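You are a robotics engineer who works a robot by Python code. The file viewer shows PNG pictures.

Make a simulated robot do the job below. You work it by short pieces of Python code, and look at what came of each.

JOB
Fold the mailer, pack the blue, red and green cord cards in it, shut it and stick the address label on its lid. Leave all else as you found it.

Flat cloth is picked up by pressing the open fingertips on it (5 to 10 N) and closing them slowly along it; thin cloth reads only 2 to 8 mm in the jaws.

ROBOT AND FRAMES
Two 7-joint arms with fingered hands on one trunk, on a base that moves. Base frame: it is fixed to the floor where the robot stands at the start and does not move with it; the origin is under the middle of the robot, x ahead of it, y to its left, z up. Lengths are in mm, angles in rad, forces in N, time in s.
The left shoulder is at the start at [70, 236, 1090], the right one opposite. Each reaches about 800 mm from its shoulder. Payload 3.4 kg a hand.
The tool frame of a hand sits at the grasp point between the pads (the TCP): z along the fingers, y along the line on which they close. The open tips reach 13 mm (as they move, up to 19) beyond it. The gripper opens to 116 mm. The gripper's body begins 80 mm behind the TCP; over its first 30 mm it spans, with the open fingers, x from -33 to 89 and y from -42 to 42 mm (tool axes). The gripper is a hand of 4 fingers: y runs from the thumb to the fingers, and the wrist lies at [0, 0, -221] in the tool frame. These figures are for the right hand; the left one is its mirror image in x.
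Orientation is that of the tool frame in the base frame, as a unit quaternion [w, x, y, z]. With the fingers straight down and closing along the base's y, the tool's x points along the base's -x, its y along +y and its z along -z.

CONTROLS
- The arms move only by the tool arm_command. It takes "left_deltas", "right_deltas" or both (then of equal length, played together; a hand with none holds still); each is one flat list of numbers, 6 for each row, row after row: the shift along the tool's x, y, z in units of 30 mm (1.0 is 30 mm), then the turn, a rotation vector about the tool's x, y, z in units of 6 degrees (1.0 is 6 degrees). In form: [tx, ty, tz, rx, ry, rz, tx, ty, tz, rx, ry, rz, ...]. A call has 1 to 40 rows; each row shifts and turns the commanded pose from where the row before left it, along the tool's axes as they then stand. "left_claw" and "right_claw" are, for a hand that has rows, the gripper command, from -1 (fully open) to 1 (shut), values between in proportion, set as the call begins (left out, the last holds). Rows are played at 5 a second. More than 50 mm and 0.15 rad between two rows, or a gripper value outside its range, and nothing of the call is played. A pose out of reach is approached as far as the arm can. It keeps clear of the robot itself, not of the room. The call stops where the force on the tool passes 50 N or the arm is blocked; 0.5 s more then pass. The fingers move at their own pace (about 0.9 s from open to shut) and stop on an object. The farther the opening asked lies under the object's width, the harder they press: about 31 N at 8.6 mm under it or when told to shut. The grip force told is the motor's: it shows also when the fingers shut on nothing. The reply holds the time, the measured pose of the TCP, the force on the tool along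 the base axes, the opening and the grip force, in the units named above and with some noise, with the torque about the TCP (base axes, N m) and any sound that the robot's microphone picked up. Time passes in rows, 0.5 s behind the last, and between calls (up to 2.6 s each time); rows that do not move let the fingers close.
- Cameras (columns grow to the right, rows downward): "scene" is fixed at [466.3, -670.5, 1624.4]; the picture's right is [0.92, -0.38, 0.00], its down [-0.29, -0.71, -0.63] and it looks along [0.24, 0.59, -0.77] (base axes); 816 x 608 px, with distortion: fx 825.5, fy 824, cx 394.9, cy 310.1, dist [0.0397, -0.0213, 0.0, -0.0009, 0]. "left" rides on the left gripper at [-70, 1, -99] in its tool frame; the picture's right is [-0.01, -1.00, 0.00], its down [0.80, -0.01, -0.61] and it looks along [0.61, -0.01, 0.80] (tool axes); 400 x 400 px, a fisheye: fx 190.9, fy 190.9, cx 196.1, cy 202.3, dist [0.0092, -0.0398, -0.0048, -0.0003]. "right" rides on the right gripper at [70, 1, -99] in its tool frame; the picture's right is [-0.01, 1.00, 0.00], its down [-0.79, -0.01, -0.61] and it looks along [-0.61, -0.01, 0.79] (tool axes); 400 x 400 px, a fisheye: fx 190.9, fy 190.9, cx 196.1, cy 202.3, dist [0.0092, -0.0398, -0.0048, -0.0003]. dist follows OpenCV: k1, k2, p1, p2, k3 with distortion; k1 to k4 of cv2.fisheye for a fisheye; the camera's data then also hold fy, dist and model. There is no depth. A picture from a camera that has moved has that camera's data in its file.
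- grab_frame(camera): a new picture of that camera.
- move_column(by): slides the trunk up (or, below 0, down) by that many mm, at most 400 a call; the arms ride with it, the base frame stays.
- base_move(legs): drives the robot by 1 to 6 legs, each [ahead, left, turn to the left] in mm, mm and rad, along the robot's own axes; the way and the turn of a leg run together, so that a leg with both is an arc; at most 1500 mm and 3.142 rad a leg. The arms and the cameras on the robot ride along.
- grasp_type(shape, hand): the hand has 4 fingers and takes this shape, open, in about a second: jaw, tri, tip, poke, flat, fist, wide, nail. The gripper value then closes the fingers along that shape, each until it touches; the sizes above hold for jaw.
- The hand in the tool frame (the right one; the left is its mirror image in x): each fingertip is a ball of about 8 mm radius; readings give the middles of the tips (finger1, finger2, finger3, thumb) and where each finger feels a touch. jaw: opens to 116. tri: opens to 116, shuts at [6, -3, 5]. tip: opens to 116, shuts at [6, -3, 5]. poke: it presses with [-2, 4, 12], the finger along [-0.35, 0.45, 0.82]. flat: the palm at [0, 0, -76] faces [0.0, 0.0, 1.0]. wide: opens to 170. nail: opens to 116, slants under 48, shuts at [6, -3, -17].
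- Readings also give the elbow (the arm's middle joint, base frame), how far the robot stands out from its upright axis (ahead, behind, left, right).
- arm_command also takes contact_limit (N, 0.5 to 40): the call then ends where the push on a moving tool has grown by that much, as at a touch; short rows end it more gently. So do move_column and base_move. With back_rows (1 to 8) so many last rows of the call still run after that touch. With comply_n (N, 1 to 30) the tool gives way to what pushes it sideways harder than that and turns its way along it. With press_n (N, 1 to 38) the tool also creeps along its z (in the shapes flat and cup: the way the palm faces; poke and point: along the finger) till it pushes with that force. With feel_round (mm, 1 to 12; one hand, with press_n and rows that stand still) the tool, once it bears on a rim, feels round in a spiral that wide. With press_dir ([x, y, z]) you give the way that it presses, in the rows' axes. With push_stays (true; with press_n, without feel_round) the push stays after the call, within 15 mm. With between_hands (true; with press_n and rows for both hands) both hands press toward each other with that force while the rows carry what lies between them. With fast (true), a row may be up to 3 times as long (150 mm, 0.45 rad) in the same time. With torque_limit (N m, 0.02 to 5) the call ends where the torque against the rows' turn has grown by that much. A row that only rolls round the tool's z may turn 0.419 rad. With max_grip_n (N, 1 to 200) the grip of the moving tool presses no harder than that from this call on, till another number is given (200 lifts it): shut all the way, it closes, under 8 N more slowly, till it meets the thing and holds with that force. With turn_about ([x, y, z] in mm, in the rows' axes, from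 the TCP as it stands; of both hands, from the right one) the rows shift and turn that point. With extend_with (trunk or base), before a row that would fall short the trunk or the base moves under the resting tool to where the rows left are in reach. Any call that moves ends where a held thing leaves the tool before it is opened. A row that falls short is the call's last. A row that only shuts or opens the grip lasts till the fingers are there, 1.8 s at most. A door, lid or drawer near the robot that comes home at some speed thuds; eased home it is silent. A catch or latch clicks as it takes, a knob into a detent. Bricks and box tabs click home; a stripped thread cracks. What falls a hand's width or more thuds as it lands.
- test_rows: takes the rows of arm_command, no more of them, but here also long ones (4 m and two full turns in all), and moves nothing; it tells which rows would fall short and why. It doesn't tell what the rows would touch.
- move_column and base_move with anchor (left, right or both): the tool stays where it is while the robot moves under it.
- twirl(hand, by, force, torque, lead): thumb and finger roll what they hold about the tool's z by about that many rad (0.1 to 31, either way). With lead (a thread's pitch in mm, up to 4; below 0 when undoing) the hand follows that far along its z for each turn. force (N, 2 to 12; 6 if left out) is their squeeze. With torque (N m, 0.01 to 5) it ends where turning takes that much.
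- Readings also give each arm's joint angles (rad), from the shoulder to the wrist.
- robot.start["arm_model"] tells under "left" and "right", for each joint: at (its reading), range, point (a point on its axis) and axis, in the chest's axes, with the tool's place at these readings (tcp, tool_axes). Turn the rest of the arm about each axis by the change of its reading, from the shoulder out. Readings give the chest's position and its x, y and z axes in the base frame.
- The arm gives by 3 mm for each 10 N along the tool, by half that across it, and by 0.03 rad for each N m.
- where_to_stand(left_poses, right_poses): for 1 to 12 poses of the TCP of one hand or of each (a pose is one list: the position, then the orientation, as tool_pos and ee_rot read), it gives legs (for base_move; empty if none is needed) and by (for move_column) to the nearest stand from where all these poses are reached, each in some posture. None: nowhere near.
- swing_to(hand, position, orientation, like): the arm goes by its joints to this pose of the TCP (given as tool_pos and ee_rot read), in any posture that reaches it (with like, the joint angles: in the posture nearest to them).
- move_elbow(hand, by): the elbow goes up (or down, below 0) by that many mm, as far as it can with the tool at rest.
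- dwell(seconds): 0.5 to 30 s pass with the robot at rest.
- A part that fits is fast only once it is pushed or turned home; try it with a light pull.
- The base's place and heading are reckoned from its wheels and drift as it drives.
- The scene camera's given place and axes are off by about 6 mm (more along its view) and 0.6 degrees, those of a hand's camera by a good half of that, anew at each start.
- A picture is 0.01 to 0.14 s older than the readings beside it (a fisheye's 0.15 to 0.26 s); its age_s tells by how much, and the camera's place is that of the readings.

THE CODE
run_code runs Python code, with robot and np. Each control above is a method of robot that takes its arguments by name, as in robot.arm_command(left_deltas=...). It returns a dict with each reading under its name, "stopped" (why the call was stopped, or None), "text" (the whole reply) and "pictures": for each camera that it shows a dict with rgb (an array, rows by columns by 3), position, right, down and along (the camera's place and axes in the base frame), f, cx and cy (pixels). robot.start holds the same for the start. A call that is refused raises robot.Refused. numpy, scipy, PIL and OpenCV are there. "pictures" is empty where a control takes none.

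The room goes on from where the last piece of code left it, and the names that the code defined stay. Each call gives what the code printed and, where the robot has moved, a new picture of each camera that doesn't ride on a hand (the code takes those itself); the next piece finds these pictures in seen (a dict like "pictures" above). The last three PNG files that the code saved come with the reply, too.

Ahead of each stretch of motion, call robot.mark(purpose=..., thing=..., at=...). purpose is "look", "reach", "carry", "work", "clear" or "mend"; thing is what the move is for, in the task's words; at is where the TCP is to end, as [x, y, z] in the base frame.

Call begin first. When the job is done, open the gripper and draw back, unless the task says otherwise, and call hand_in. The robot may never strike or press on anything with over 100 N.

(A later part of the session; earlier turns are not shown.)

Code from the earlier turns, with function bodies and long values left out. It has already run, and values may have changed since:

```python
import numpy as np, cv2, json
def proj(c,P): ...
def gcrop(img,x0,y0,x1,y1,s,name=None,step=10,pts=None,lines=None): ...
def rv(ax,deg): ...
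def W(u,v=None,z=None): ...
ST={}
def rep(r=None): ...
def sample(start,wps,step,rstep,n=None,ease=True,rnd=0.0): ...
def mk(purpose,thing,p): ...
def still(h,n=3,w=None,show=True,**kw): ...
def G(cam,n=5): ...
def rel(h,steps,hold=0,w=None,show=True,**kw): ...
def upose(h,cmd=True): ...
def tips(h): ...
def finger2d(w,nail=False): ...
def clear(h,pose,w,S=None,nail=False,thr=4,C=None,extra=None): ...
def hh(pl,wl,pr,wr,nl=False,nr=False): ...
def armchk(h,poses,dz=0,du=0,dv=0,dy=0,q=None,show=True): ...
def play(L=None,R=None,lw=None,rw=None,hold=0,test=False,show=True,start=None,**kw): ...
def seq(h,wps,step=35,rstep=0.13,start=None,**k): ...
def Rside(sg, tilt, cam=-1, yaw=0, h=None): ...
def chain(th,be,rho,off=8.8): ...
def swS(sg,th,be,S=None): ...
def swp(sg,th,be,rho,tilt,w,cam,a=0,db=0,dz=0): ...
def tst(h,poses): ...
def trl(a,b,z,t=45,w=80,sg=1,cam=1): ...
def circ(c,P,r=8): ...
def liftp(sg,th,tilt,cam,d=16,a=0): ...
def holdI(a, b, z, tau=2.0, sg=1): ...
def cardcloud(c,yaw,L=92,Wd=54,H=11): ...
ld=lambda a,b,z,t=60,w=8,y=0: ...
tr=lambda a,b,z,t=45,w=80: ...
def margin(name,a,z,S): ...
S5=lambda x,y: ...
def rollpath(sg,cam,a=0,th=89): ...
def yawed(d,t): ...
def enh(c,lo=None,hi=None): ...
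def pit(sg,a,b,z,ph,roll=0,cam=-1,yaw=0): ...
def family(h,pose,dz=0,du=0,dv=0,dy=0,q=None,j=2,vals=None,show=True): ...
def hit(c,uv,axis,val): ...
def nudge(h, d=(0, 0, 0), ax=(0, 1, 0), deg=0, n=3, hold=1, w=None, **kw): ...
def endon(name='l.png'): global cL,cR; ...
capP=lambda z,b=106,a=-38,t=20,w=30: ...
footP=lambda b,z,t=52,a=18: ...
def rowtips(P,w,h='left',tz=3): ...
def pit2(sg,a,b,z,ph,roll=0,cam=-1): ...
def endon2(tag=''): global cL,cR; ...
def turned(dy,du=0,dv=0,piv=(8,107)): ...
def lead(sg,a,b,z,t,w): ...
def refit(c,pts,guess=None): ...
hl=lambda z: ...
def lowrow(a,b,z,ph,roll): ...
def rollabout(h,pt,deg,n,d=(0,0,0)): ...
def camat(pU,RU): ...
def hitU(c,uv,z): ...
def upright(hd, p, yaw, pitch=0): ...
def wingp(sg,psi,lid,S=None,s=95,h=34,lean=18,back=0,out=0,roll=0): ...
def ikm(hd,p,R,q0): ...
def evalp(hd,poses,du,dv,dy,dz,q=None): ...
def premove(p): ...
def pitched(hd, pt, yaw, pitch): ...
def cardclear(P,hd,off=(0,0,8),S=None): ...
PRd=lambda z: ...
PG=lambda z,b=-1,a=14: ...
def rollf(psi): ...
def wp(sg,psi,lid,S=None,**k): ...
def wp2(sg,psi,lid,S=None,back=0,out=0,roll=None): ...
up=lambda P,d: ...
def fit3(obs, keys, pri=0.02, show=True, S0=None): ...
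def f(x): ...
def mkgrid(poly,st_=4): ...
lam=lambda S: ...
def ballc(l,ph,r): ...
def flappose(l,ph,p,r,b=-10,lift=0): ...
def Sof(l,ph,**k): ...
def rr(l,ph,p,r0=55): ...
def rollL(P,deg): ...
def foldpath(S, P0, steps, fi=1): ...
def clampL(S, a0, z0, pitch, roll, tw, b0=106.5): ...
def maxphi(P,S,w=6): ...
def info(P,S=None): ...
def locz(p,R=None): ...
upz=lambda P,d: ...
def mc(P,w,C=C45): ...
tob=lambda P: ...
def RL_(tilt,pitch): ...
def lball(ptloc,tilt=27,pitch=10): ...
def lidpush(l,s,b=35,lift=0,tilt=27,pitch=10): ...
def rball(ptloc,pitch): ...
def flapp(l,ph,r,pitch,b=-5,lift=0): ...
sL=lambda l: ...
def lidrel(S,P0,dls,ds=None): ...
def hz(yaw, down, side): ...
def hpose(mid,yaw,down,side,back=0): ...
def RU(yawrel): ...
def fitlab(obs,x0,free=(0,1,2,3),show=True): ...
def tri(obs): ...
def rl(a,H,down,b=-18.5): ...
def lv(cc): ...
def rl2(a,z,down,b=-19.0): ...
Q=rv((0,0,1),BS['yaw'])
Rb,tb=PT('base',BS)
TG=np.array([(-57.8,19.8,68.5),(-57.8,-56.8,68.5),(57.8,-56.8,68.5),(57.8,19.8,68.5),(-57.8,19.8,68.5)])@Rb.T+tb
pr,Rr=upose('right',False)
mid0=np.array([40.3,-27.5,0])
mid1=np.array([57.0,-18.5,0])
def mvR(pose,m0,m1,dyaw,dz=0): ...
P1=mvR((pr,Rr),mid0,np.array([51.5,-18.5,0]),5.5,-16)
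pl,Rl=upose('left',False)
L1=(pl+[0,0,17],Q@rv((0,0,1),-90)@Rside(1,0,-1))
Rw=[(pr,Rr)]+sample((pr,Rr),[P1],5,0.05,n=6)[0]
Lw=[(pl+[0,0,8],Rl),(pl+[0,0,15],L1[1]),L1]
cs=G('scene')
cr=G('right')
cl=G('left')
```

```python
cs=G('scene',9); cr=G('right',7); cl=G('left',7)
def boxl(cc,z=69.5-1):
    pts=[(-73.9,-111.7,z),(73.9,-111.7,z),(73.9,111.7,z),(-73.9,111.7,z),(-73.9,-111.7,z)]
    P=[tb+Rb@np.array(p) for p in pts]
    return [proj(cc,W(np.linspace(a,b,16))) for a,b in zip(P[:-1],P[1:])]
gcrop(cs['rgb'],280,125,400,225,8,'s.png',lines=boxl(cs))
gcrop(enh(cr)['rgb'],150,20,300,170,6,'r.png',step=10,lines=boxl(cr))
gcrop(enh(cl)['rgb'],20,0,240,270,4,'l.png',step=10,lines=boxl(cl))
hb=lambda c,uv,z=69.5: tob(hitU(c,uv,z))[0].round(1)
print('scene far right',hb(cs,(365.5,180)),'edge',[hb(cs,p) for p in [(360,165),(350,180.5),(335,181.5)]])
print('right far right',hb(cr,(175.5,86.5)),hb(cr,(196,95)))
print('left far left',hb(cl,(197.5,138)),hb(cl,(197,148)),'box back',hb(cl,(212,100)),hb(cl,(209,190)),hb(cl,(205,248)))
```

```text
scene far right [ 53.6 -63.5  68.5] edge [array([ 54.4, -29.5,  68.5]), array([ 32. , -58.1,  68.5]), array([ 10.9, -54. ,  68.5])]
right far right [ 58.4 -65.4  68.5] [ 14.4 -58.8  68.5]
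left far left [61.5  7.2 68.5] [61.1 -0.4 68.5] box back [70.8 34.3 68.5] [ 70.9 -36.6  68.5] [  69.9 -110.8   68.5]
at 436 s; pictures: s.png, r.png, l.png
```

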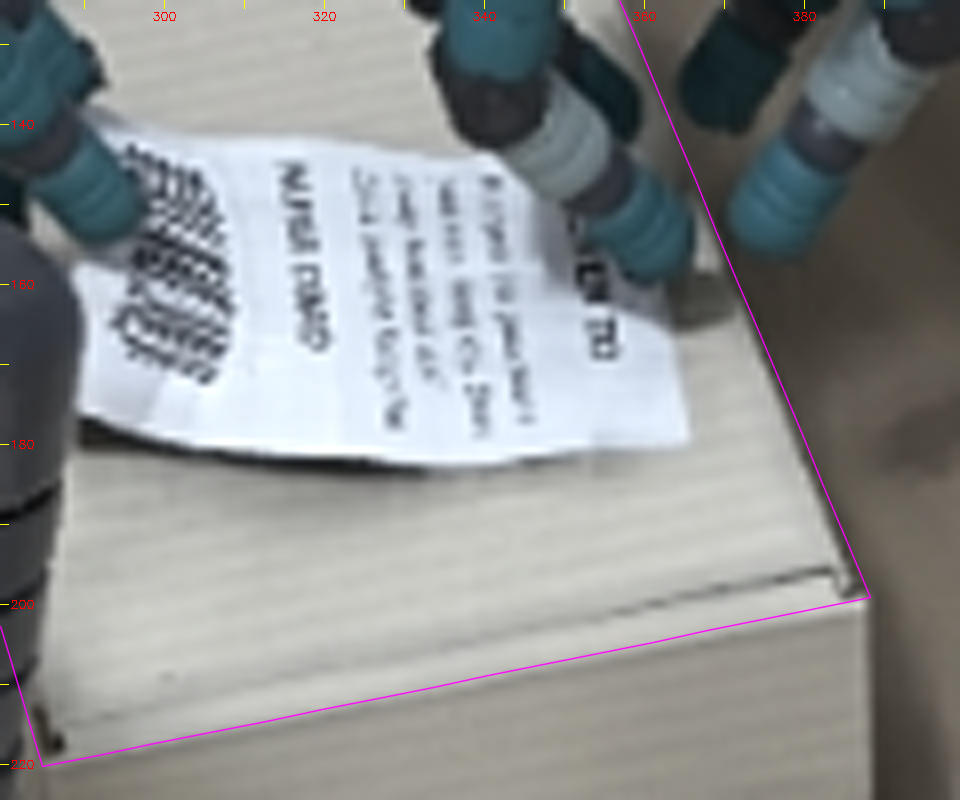

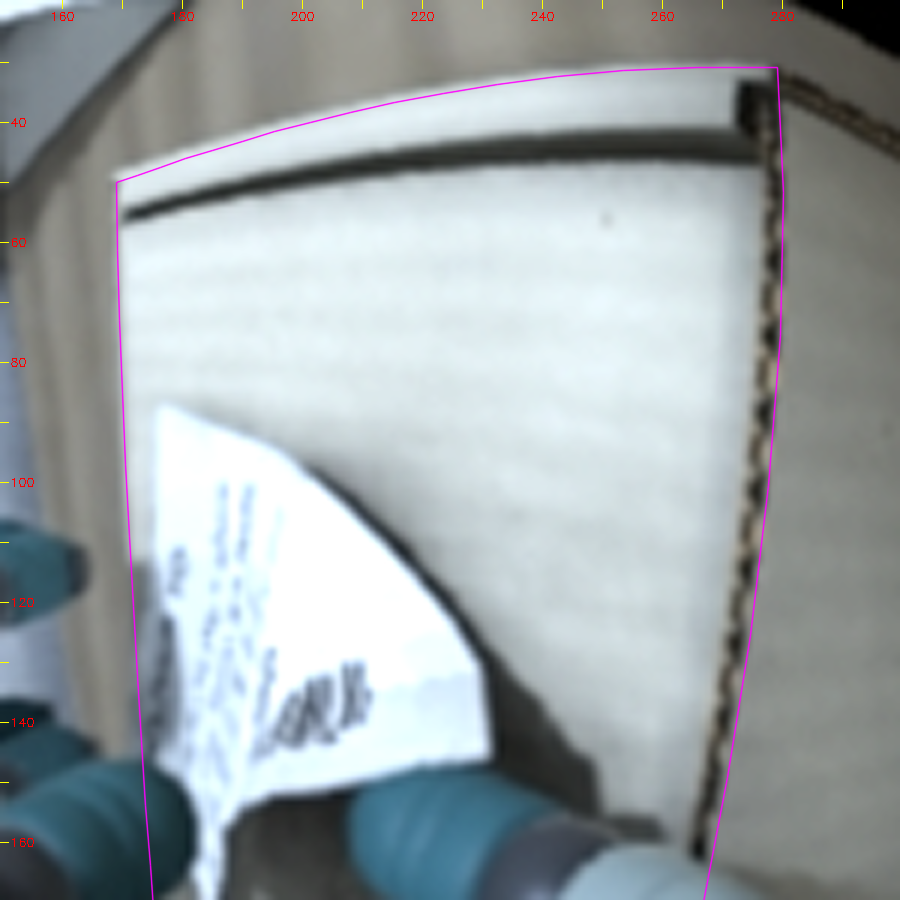

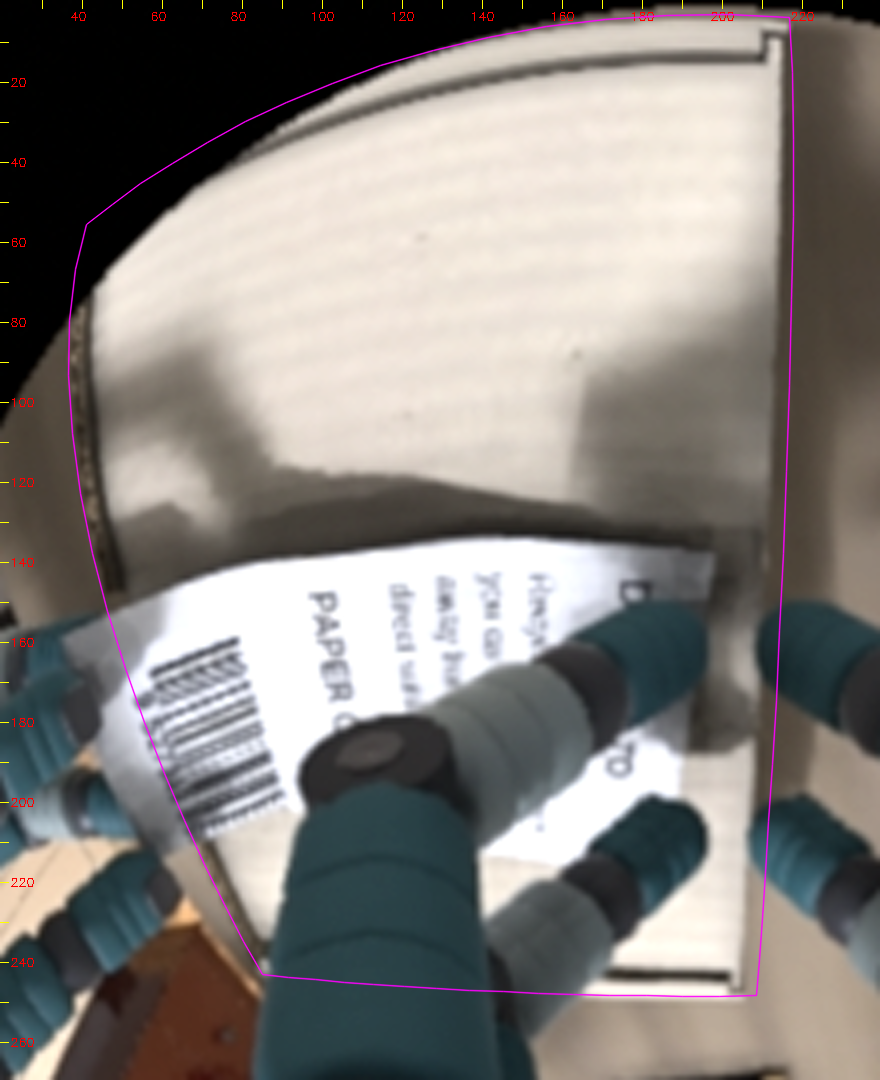

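```python
pr,Rr=upose('right',False)
Pa=mvR((pr,Rr),np.array([30,-42,0.]),np.array([22,-42,0.]),1.5)
Pb=mvR((pr,Rr),np.array([30,-42,0.]),np.array([16,-42,0.]),11.5)
Rw=sample((pr,Rr),[Pa,Pb],6,0.05,n=7,rnd=0.5)[0]
print(tst('right',Rw),clear('right',Pb,13,thr=10)); armchk('right',[Pb])
mk('mend','address label',Pb[0])
play(R=Rw,hold=1)
def look3():
    global cs,cr,cl
    cs=G('scene',7); cr=G('right',5); cl=G('left',5)
    gcrop(cs['rgb'],270,115,400,225,7,'s.png',lines=lv(cs))
    gcrop(enh(cr)['rgb'],130,20,310,240,4,'r.png',step=10,lines=lv(cr))
    gcrop(enh(cl)['rgb'],0,70,260,280,4,'l.png',step=10,lines=lv(cl))
    print(tob(tips('right')).round(1)); print(tob(tips('left')).round(1))
look3()
```

```text
every row is in reach []
  e 0.0 [ 1.27  0.19 -1.98  2.07  0.1  -1.74 -1.18] elb [-156. -310.  305.] wr [-224.  -26.  219.]
t 437.4 stopped: None
  left U [103.5 -55.4 100. ] z [-0. -0. -1.] y [-0.97  0.25 -0.  ] F [ 0.3  0.1 -0.8] w 5.0 g 0.1 elb [-86. 183. 324.]
  right U [-33.5 -30.9 109.7] z [ 0.87 -0.03 -0.5 ] y [-0.5   0.02 -0.87] F [-0.5  0.1  0.6] w 13.0 g 0.0 elb [-156. -308.  301.]
  | right_touch: [[25.3, 12.6, 5.2], -, -, -]
  | right joints allow a turn about the tool's z of: [5.411, -2.443]
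[[-71.5 -47.7  92.8]
 [-81.2 -10.5  94.4]
 [-65.1  -6.7 119.1]
 [-57.3 -44.2 119.1]]
[[ 54.8   1.6  94. ]
 [ 55.  -37.4  94.1]
 [ 76.6 -36.7  94.3]
 [ 77.5   1.1  93.6]]
at 438 s; pictures: scene, s.png, r.png, l.png
```

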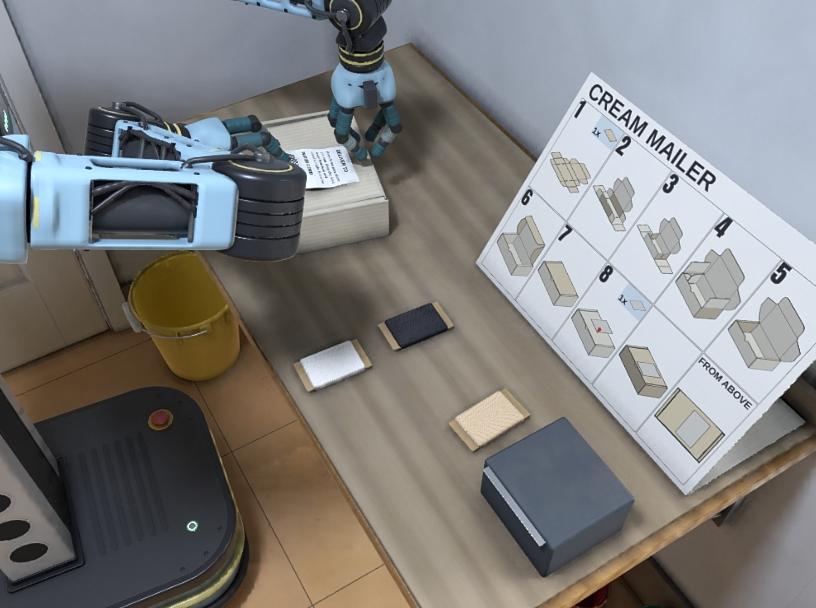

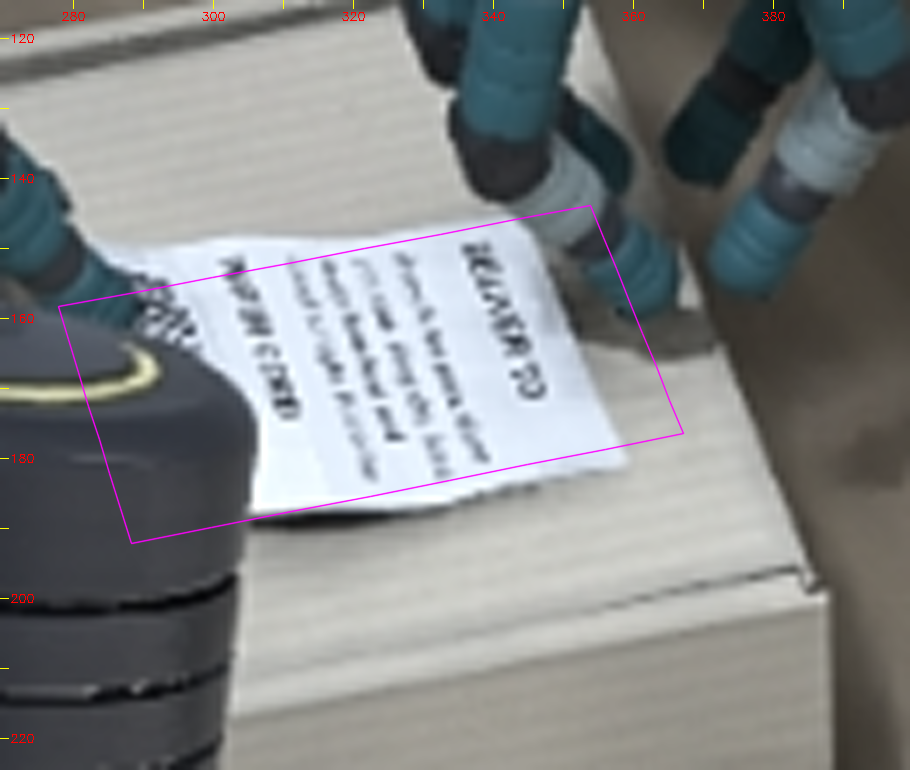

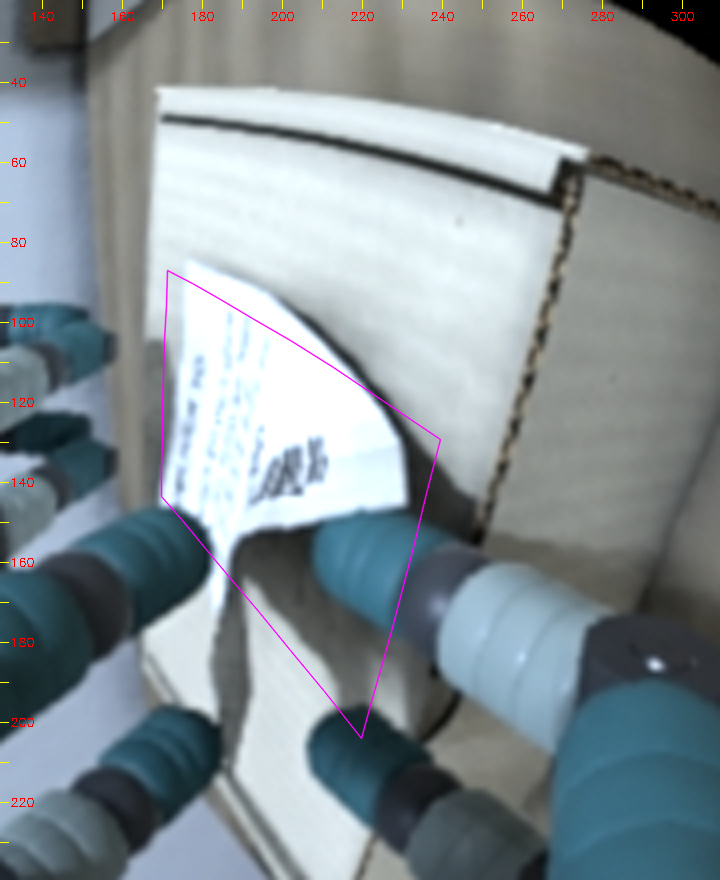

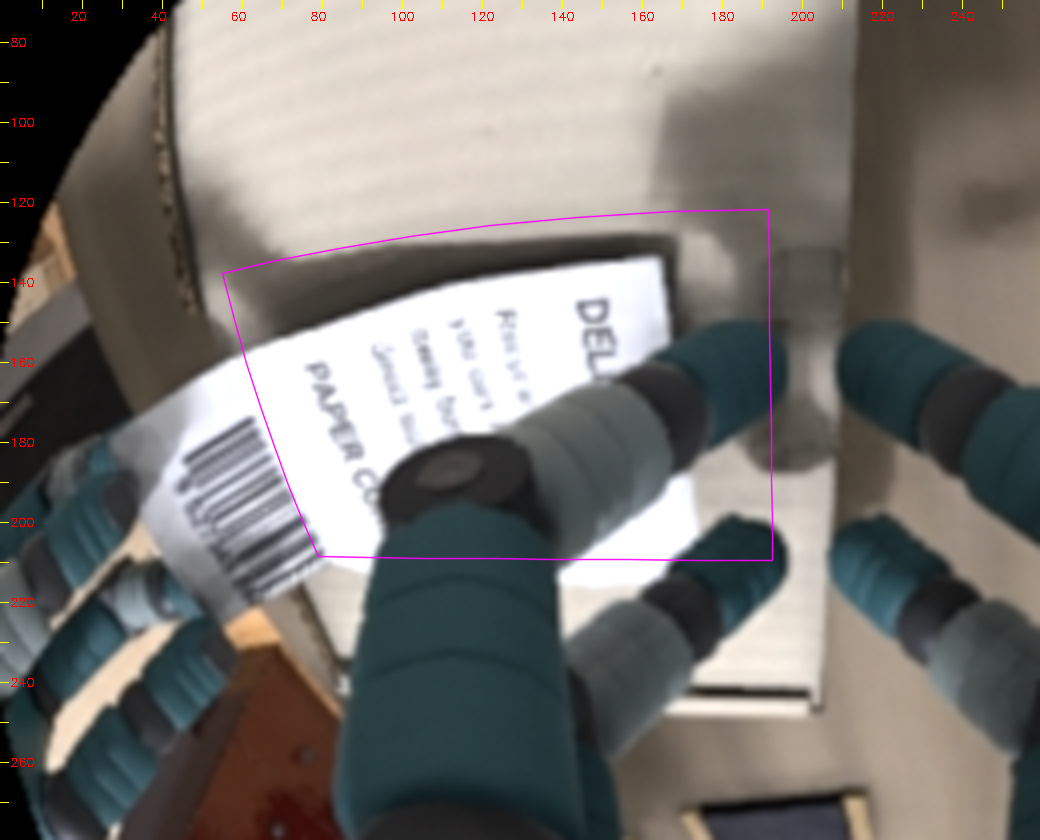

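```python
print(hb(cs,(359,181)),hb(cs,(345,146.5),73),hb(cs,(335,185.5)),hb(cl,(164,133.5),73),hb(cl,(174,203)))
print(robot.start['arm_model']['right'][3] if isinstance(robot.start['arm_model']['right'],list) else str(robot.start['arm_model']['right'])[:1200])
pr,Rr=upose('right',False)
C0=np.array([16,-42,0.])
Pa=mvR((pr,Rr),C0,C0+[1,0.3,0],6)
Pb=mvR((pr,Rr),C0,C0+[13,5,0],6)
Pc=mvR((pr,Rr),C0,C0+[14,6,0],-1)
Rw=sample((pr,Rr),[Pa,Pb,Pc],7,0.06,n=8,rnd=0.3)[0]
print(tst('right',Rw),clear('right',Pb,13,thr=10)); armchk('right',[Pa,Pb,Pc])
```

```text
[ 44.1 -62.9  68.5] [42.7 13.4 72. ] [  8.9 -62.3  68.5] [39.1 12.9 72. ] [ 41.8 -49.5  68.5]
{'at': [0.93393, 1.46451, -0.50039, 1.82335, 1.61809, -2.00783, -1.23726], 'range': [[-1.15192, 2.96706], [-0.40143, 2.56563], [-2.56563, 2.56563], [0.03491, 2.51327], [-2.86234, 2.86234], [-2.00713, 2.00713], [-3.00197, 3.00197]], 'point': [[67.3, -167.5, 0.5], [67.3, -234.4, 0.6], [74.4, -316.0, -4.4], [116.6, -504.9, -4.0], [208.5, -503.2, 38.7], [384.8, -441.6, 126.5], [385.0, -441.7, 71.5]], 'axis': [[0.0, -1.0, 0.0015], [-0.5927, -0.0012, -0.8054], [0.0855, -0.9945, -0.0614], [-0.4183, -0.0917, 0.9037], [0.8542, 0.2984, 0.4257], [0.3281, -0.9446, 0.0037], [0.0037, -0.0027, -1.0]], 'slides': [False, False, False, False, False, False, False], 'tcp': [385.6, -442.2, -94.9], 'tool_axes': [[-1.0, -0.0009, -0.0037], [-0.0009, 1.0, -0.0027], [0.0037, -0.0027, -1.0]]}
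every row is in reach []
  e 0.0 [ 1.31  0.28 -2.03  2.16  0.06 -1.64 -1.2 ] elb [-159. -335.  317.] wr [-227.  -54.  220.]
  e 0.0 [ 1.32  0.28 -2.01  2.12  0.07 -1.6  -1.21] elb [-158. -335.  319.] wr [-214.  -52.  220.]
  e 0.0 [ 1.27  0.17 -1.96  2.02  0.12 -1.72 -1.19] elb [-155. -305.  306.] wr [-209.  -18.  220.]
at 438 s; pictures: scene
```

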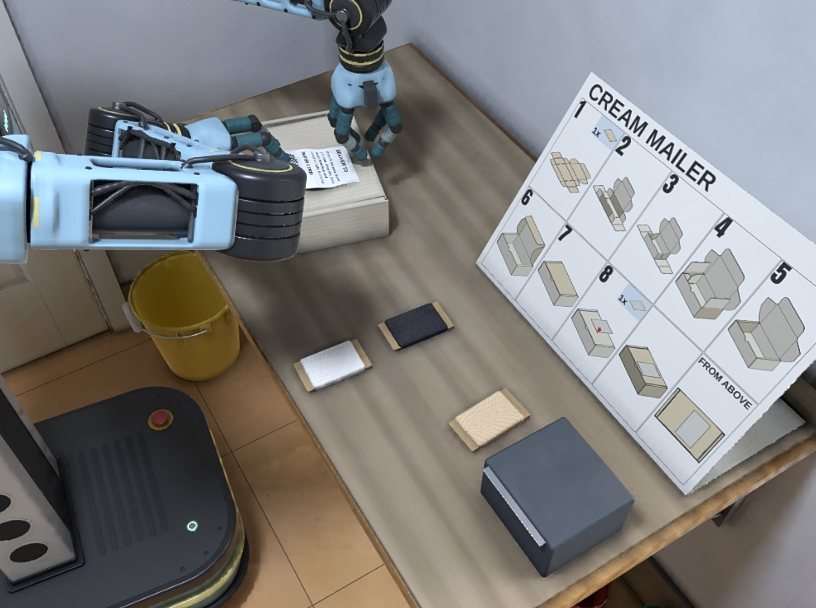

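```python
mk('mend','address label',Pc[0])
play(R=Rw,hold=1)
look3()
```

```text
t 439.7 stopped: None
  left U [103.5 -55.4 100. ] z [-0. -0. -1.] y [-0.97  0.25 -0.  ] F [-0.5 -0.8 -0.1] w 5.0 g 0.0 elb [-86. 183. 324.]
  right U [-18.9 -27.5 108.7] z [ 0.87 -0.04 -0.5 ] y [-0.5   0.02 -0.87] F [-0.  -0.1  0. ] w 13.8 g 0.1 elb [-156. -306.  307.]
  | right_touch: [[26.0, 13.0, 3.4], -, -, -]
  | right joints allow a turn about the tool's z of: [5.411, -2.443]
[[-59.3 -40.3  92.6]
 [-67.6  -3.4  93.4]
 [-51.5   0.2 118.1]
 [-44.2 -37.5 118.2]]
[[ 54.8   1.6  94. ]
 [ 55.  -37.4  94.1]
 [ 76.6 -36.7  94.3]
 [ 77.5   1.1  93.6]]
at 440 s; pictures: scene, s.png, r.png, l.png
```

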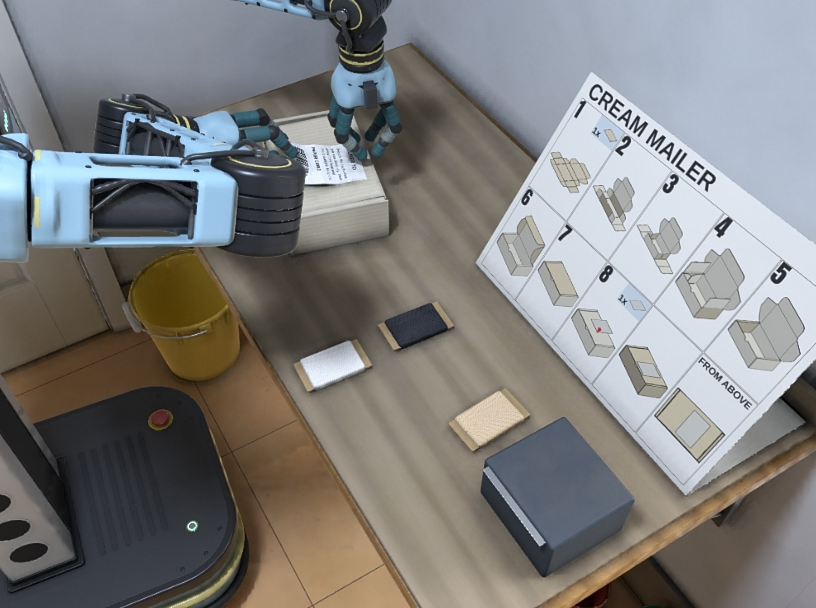

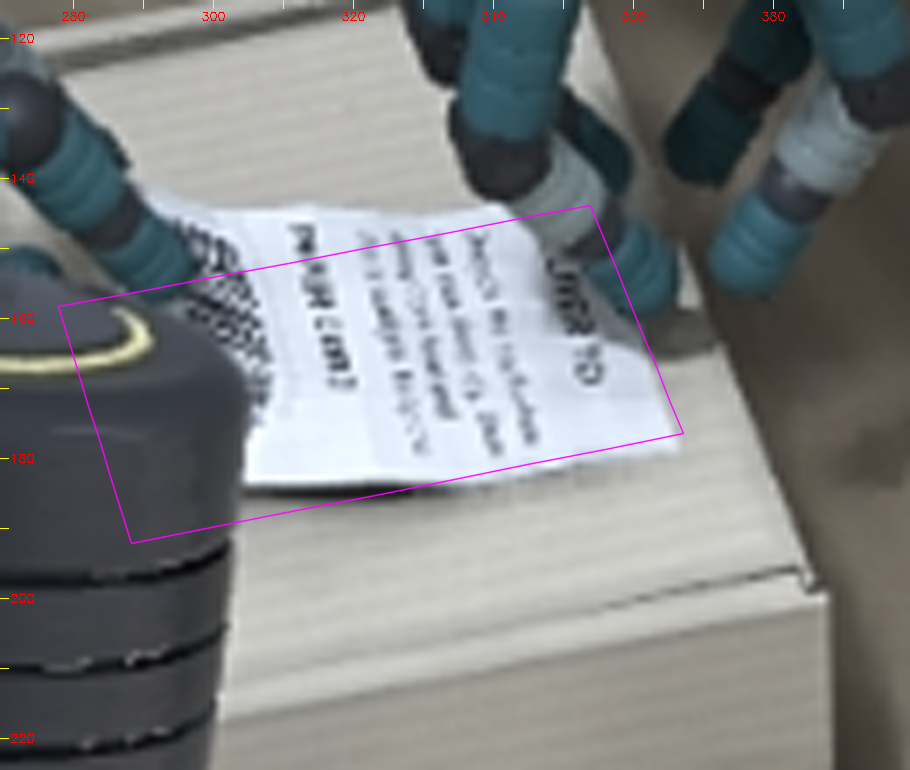

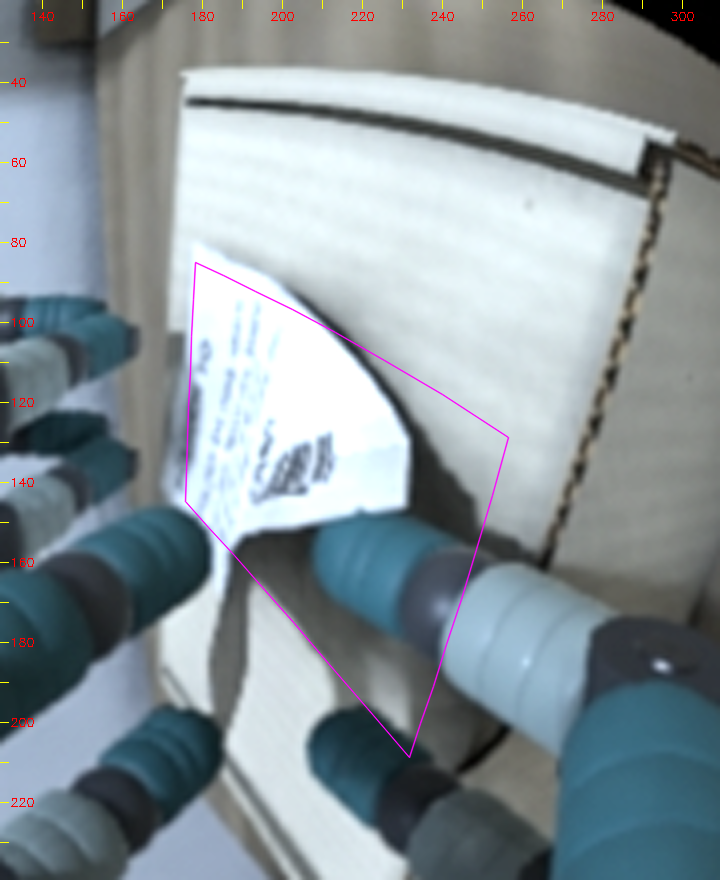

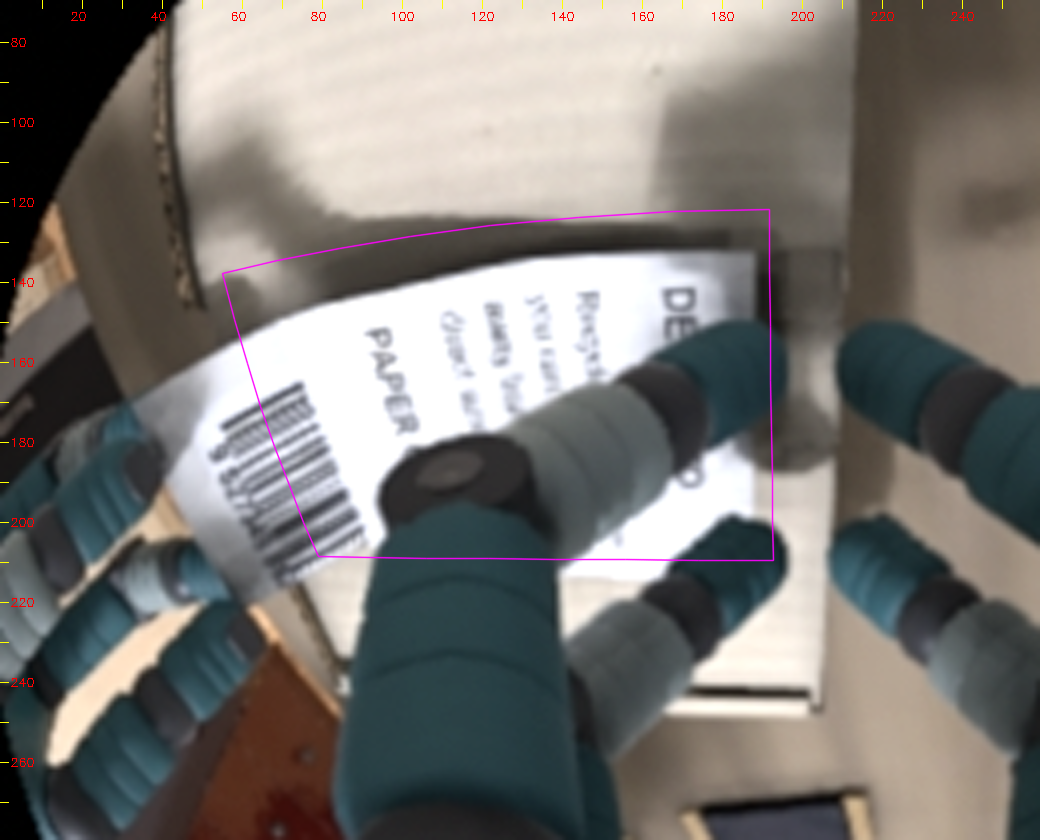

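```python
print(hb(cs,(366.5,178.5)),hb(cs,(340,183.5)),hb(cl,(188,132.5),72))
pr,Rr=upose('right',False); pl,Rl=upose('left',False)
RL0=Q@rv((0,0,1),-90)@Rside(1,0,-1)
B=lambda a,b,z: tb+Rb@np.array([a,b,z],float)
for ac,w in((30,20),(33,14),(36,14)):
    Lp=(B(ac,-25,82),RL0)
    print(ac,w,[hh(Lp,w,(pr+[0,0,dz],Rr),wr) for dz,wr in((-5,13),(10,40),(18,60),(30,90),(42,116))])
for w in(0,13,40,60,90,116): print(w,np.round(finger2d(w,False),0).tolist())
print(ST['left_shape'],ST['right_shape'])
```

```text
[ 55.8 -60.8  68.5] [ 16.7 -60.2  68.5] [55.2 12.9 71. ]
30 20 [(13.6, 'thd'), (13.6, 'thd'), (15.1, 'thd'), (9.4, 'thd'), (5.4, 'thd')]
33 14 [(18.3, 'thd'), (17.8, 'thd'), (18.5, 'thd'), (11.9, 'thd'), (7.4, 'thd')]
36 14 [(21.3, 'thd'), (20.6, 'thd'), (21.3, 'thd'), (14.6, 'thd'), (9.7, 'thd')]
0 [[27.0, -77.0], [36.0, -33.0], [19.0, -11.0], [8.0, 5.0]]
13 [[27.0, -77.0], [41.0, -34.0], [25.0, -11.0], [14.0, 5.0]]
40 [[27.0, -77.0], [49.0, -37.0], [36.0, -13.0], [28.0, 5.0]]
60 [[27.0, -77.0], [53.0, -40.0], [44.0, -13.0], [38.0, 5.0]]
90 [[27.0, -77.0], [56.0, -42.0], [55.0, -14.0], [53.0, 5.0]]
116 [[27.0, -77.0], [53.0, -40.0], [63.0, -14.0], [66.0, 5.0]]
jaw jaw
at 440 s; pictures: none, as the robot has not moved
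```

```python
Lp=(B(32,-24,85.5),RL0)
Lw=sample((pl,Rl),[(B(36,-23.5,99),RL0),(B(32,-24,94),RL0),Lp],14,0.1,n=6,rnd=0.3)[0]
R2=(pr+Rb@np.array([2,0,-5.]),Rr)
Rw=sample((pr,Rr),[R2],3,0.1,n=6)[0]
mk('work','address label',B(32,-24,82))
play(L=Lw,R=Rw,lw=16)
r=still('left',8,press_n=25,push_stays=True)
look3()
```

```text
t 441.6 stopped: None
  left U [ 70.  -53.   85.9] z [ 0. -0. -1.] y [-0.97  0.24 -0.  ] F [-0.2 -0.5  0.8] w 15.0 g 0.1 elb [-93. 207. 310.]
  right U [-15.9 -27.2 106.1] z [ 0.87 -0.04 -0.5 ] y [-0.5   0.02 -0.87] F [ 0.1  0.3 -0.3] w 13.3 g 0.0 elb [-154. -304.  304.]
  | left_touch: [-, [21.8, 16.8, 14.3], -, -]
  | right_touch: [[25.4, 13.4, 4.6], -, -, -]
  | left joints allow a turn about the tool's z of: [3.84, -2.269]
  | right joints allow a turn about the tool's z of: [5.411, -2.443]
t 443.8 stopped: None
  left U [ 70.  -54.9  84. ] z [ 0.02 -0.   -1.  ] y [-0.97  0.24 -0.02] F [ 2.1 -0.3 25.1] w 15.4 g 0.1 elb [-94. 205. 310.]
  right U [-17.6 -26.3 106.1] z [ 0.87 -0.04 -0.5 ] y [-0.5   0.02 -0.87] F [0.4 0.  0.4] w 13.3 g 0.1 elb [-154. -304.  304.]
  | left_mean force: [2.73, 0.66, 20.3]
  | left_still pressing with: 25
  | left_touch: [[-16.8, 15.6, 14.1], [16.2, 17.2, 13.5], [20.1, -15.6, 12.9], [-17.9, -16.3, 12.5]]
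  | right_mean force: [0.31, 0.06, -0.06]
  | right_touch: [[24.5, 12.1, 3.9], -, -, -]
  | left joints allow a turn about the tool's z of: [3.84, -2.269]
[[-57.9 -39.7  89.6]
 [-66.6  -2.   90.7]
 [-50.5   1.6 115.5]
 [-43.3 -36.  115.7]]
[[ 18.4  -7.2  78.5]
 [ 18.8 -45.2  79.6]
 [ 48.7 -45.   79.1]
 [ 48.9  -6.5  79. ]]
at 444 s; pictures: scene, s.png, r.png, l.png
```

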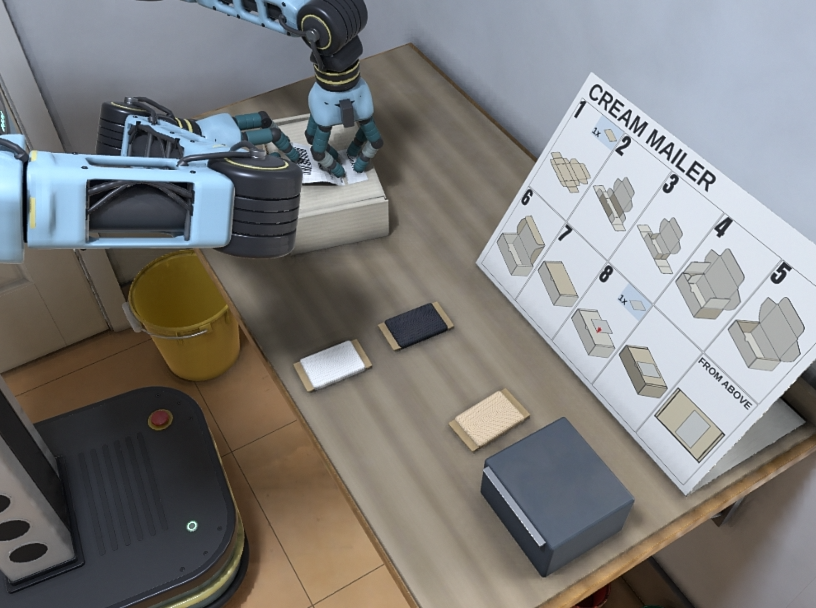

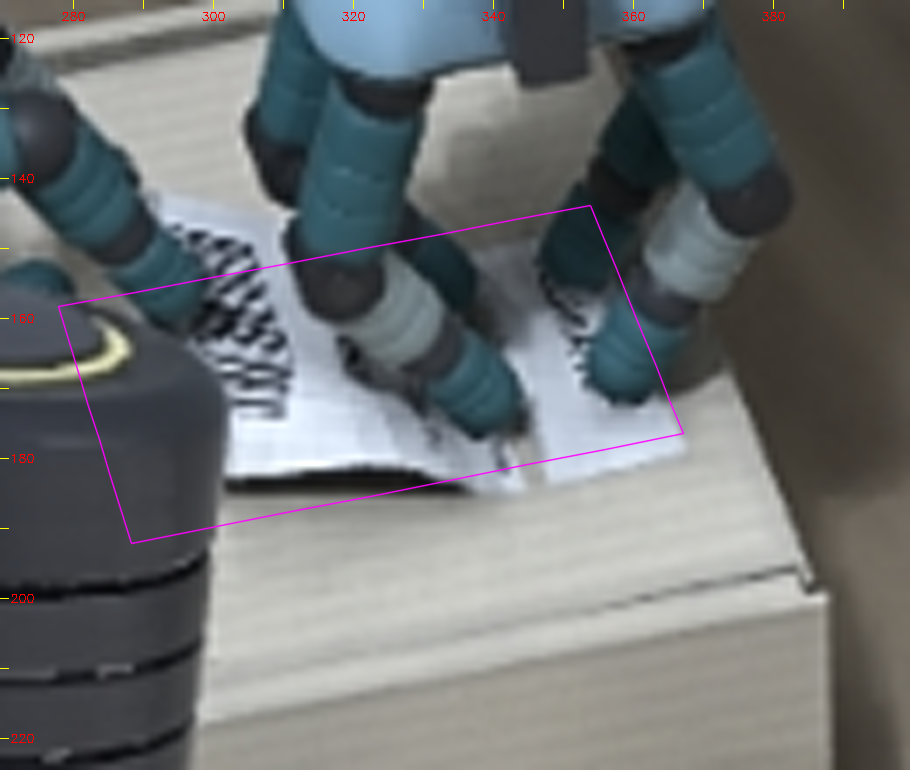

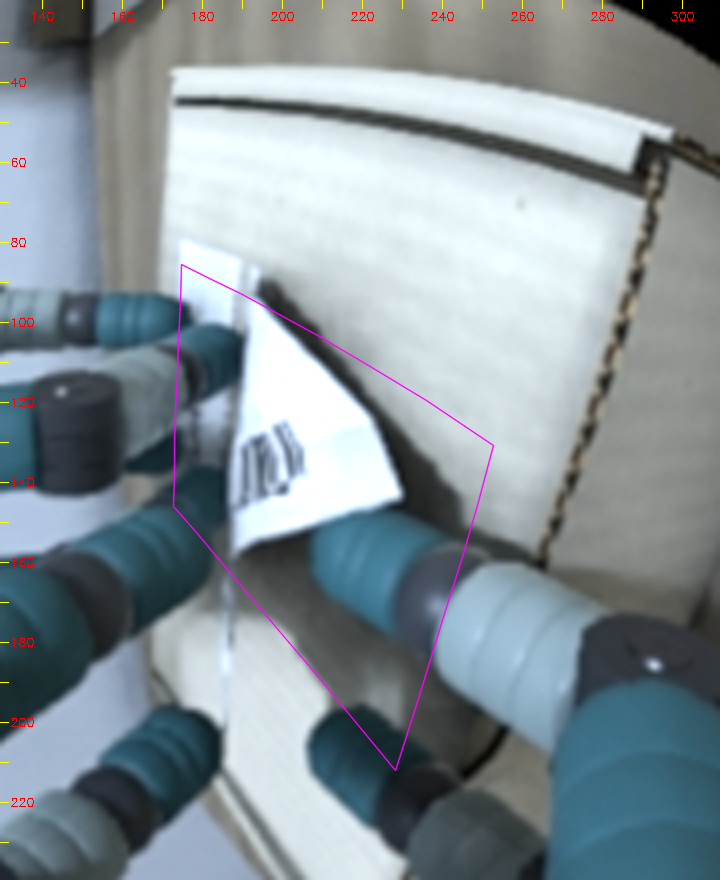

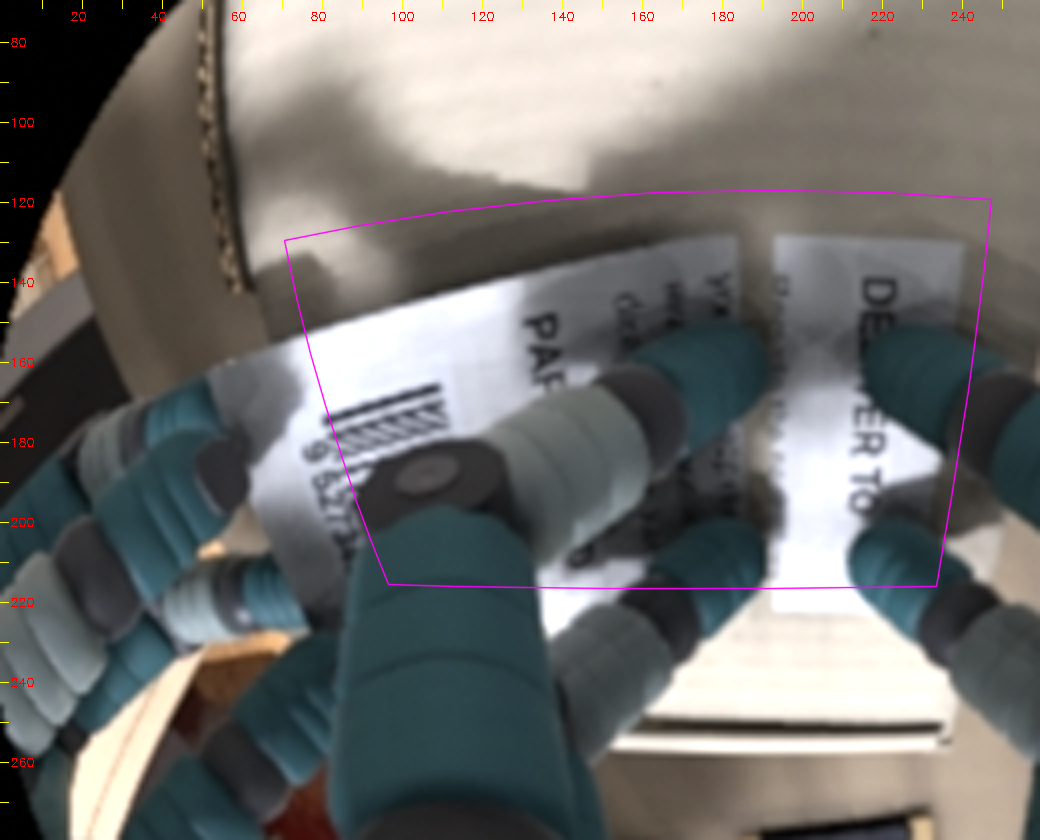

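```python
d=Rb@np.array([-0.95,-0.22,0.22])
st=[d*3+[0,0,3.5]]*2+[d*4]*5
pr,Rr=upose('right',False)
print(tst('right',[(pr+np.sum(st,axis=0),Rr)]))
mk('mend','address label',pr+np.sum(st,axis=0))
r=rel('right',st,w=30,contact_limit=11)
look3()
```

```text
every row is in reach
t 446.8 stopped: None
  left U [ 69.5 -54.1  83.7] z [ 0.02 -0.   -1.  ] y [-0.97  0.24 -0.02] F [ 0.3  1.7 25.6] w 15.9 g 0.0 elb [-93. 205. 306.]
  right U [-39.1 -26.3 116.1] z [ 0.87 -0.04 -0.5 ] y [-0.5   0.02 -0.87] F [ 0.6  0.4 -0.3] w 29.4 g 0.0 elb [-155. -302.  307.]
  | left_still pressing with: 25
  | left_touch: [[-16.8, 18.0, 13.5], [19.8, 17.8, 13.4], [20.4, -17.7, 14.2], [-18.1, -18.2, 14.0]]
  | right joints allow a turn about the tool's z of: [5.411, -2.443]
[[-83.6 -45.2  93. ]
 [-90.   -7.7  92.4]
 [-67.3  -3.1 132.2]
 [-60.3 -41.2 132.7]]
[[ 16.1  -5.8  77.3]
 [ 16.3 -44.5  77.1]
 [ 49.9 -43.9  78.6]
 [ 48.9  -5.9  78.4]]
at 447 s; pictures: scene, s.png, r.png, l.png
```

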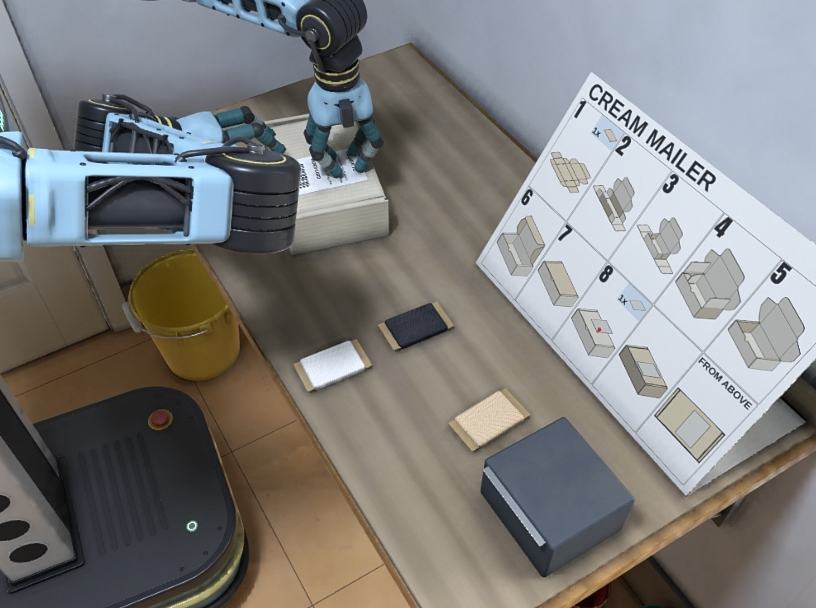

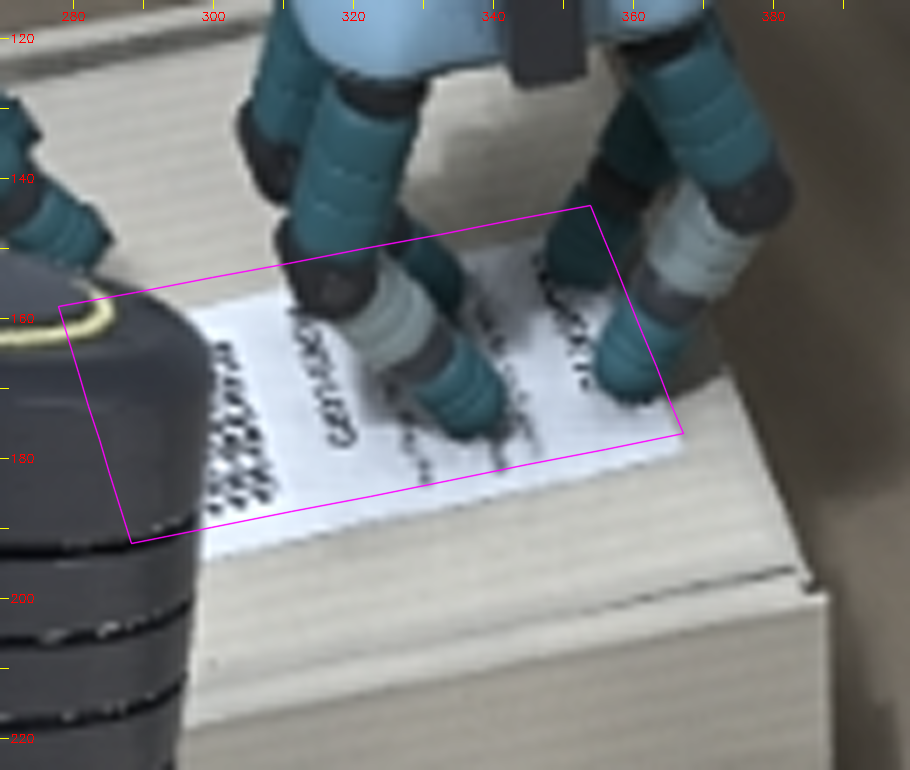

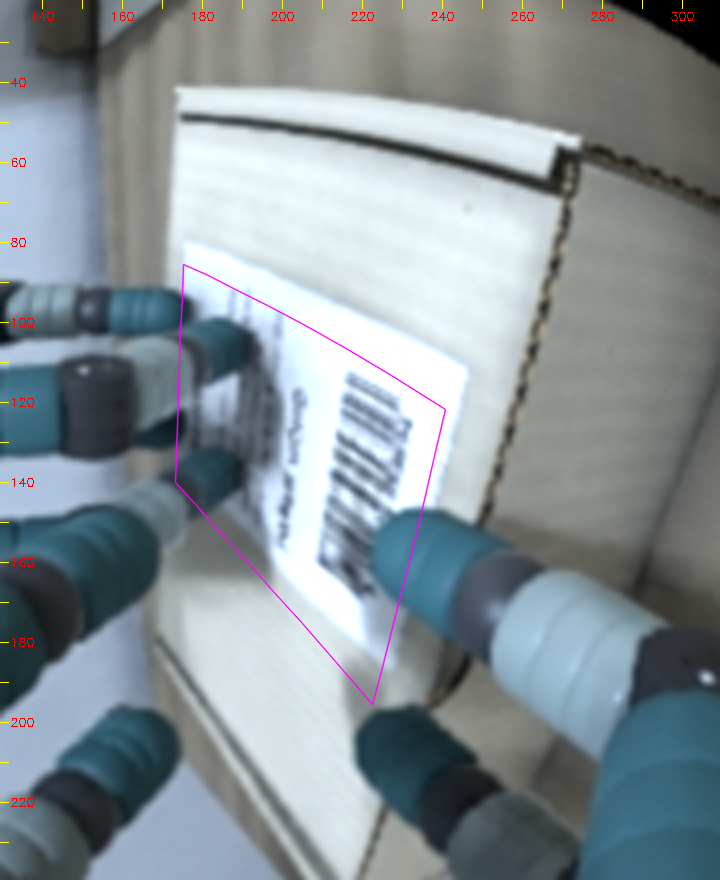

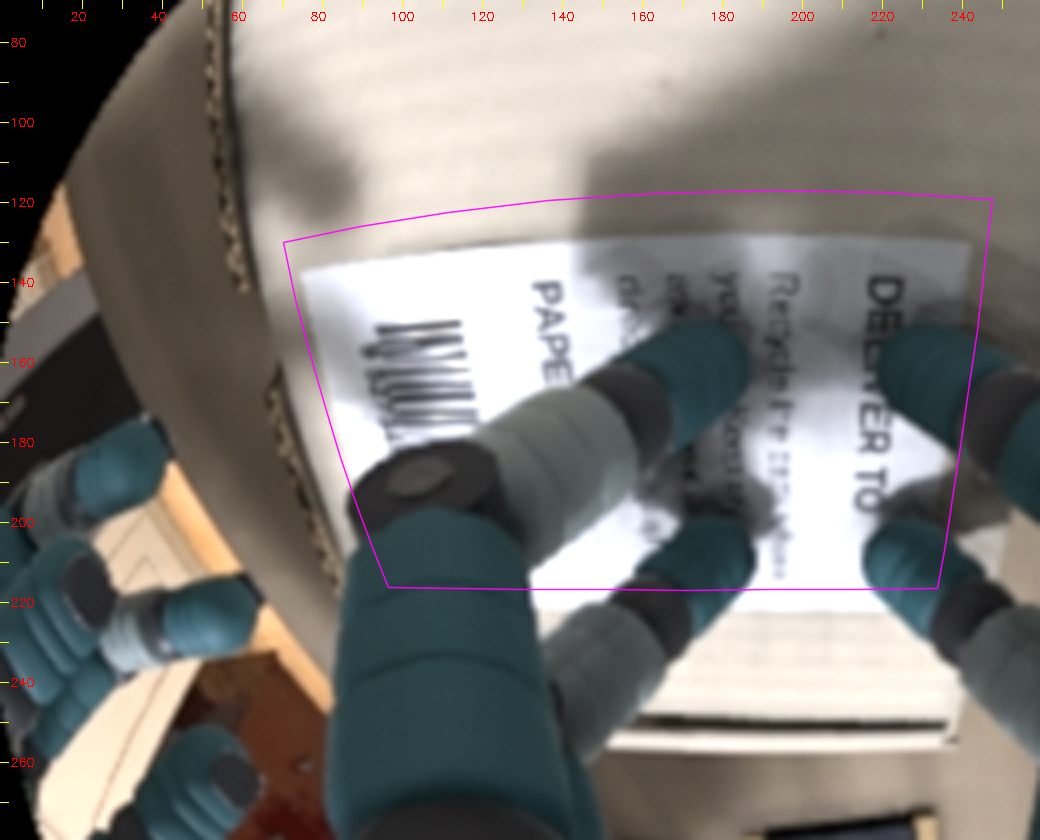

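```python
print('scene',hb(cs,(367,178.5)),hb(cs,(299,194.5)),hb(cs,(298,159)))
print('right',hb(cr,(175.5,79.5)),hb(cr,(247,111.5)),hb(cr,(227.5,187)))
print('left',hb(cl,(241.5,130)),hb(cl,(75,137.5)),hb(cl,(200,222.5)))
pr,Rr=upose('right',False)
for p,yaw,dn in(((-110,-45,180),0,45),((-115,-70,190),8,50),((-120,-100,190),15,50)):
    P=(np.array(p,float),hz(yaw,dn,-1))
    Rw=sample((pr,Rr),[P],22,0.08)[0]
    print(p,len(Rw),tst('right',Rw),hh((B(-1,-24,82),RL0),90,P,116)); armchk('right',[P])
```

```text
scene [ 56.5 -61.   68.5] [-44.3 -66.1  68.5] [-29.6   9.8  68.5]
right [ 58.5 -64.4  68.5] [-61.4 -66.7  68.5] [-61.    5.8  68.5]
left [54.7 12.7 68.5] [-55.   13.7  68.5] [ 30.8 -62.8  68.5]
(-110, -45, 180) 6 every row is in reach (42.3, 'thd')
  e 0.0 [ 1.3   0.27 -1.67  2.41  0.52 -1.94 -1.29] elb [-158. -330.  322.] wr [-267.  -45.  337.]
(-115, -70, 190) 7 right hand would fall short: row 7 (row 7: joint 4 at its end (1 is at the shoulder); short by 10.0 mm and 0.035 rad; the last pose is in reach with the trunk moved by 50.0 mm; with extend_with the robot looks for a place from whi (45.5, 'thd')
  e 3.7 [ 1.82  0.39 -1.88  2.51  0.88 -1.5  -1.17] elb [-165. -362.  455.] wr [-253.  -85.  360.]
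(-120, -100, 190) 8 right hand would fall short: row 6, 7, 8 (row 6: joint 4 at its end (1 is at the shoulder); short by 16.0 mm and 0.052 rad; the last pose is in reach with the trunk moved by 150.0 mm; with extend_with the robot looks for a place f (56.4, 'f3d')
  e 28.7 [ 2.59  0.09 -2.31  2.51  1.06 -0.72 -0.93] elb [-255. -275.  622.] wr [-230. -109.  367.]
at 447 s; pictures: scene
```

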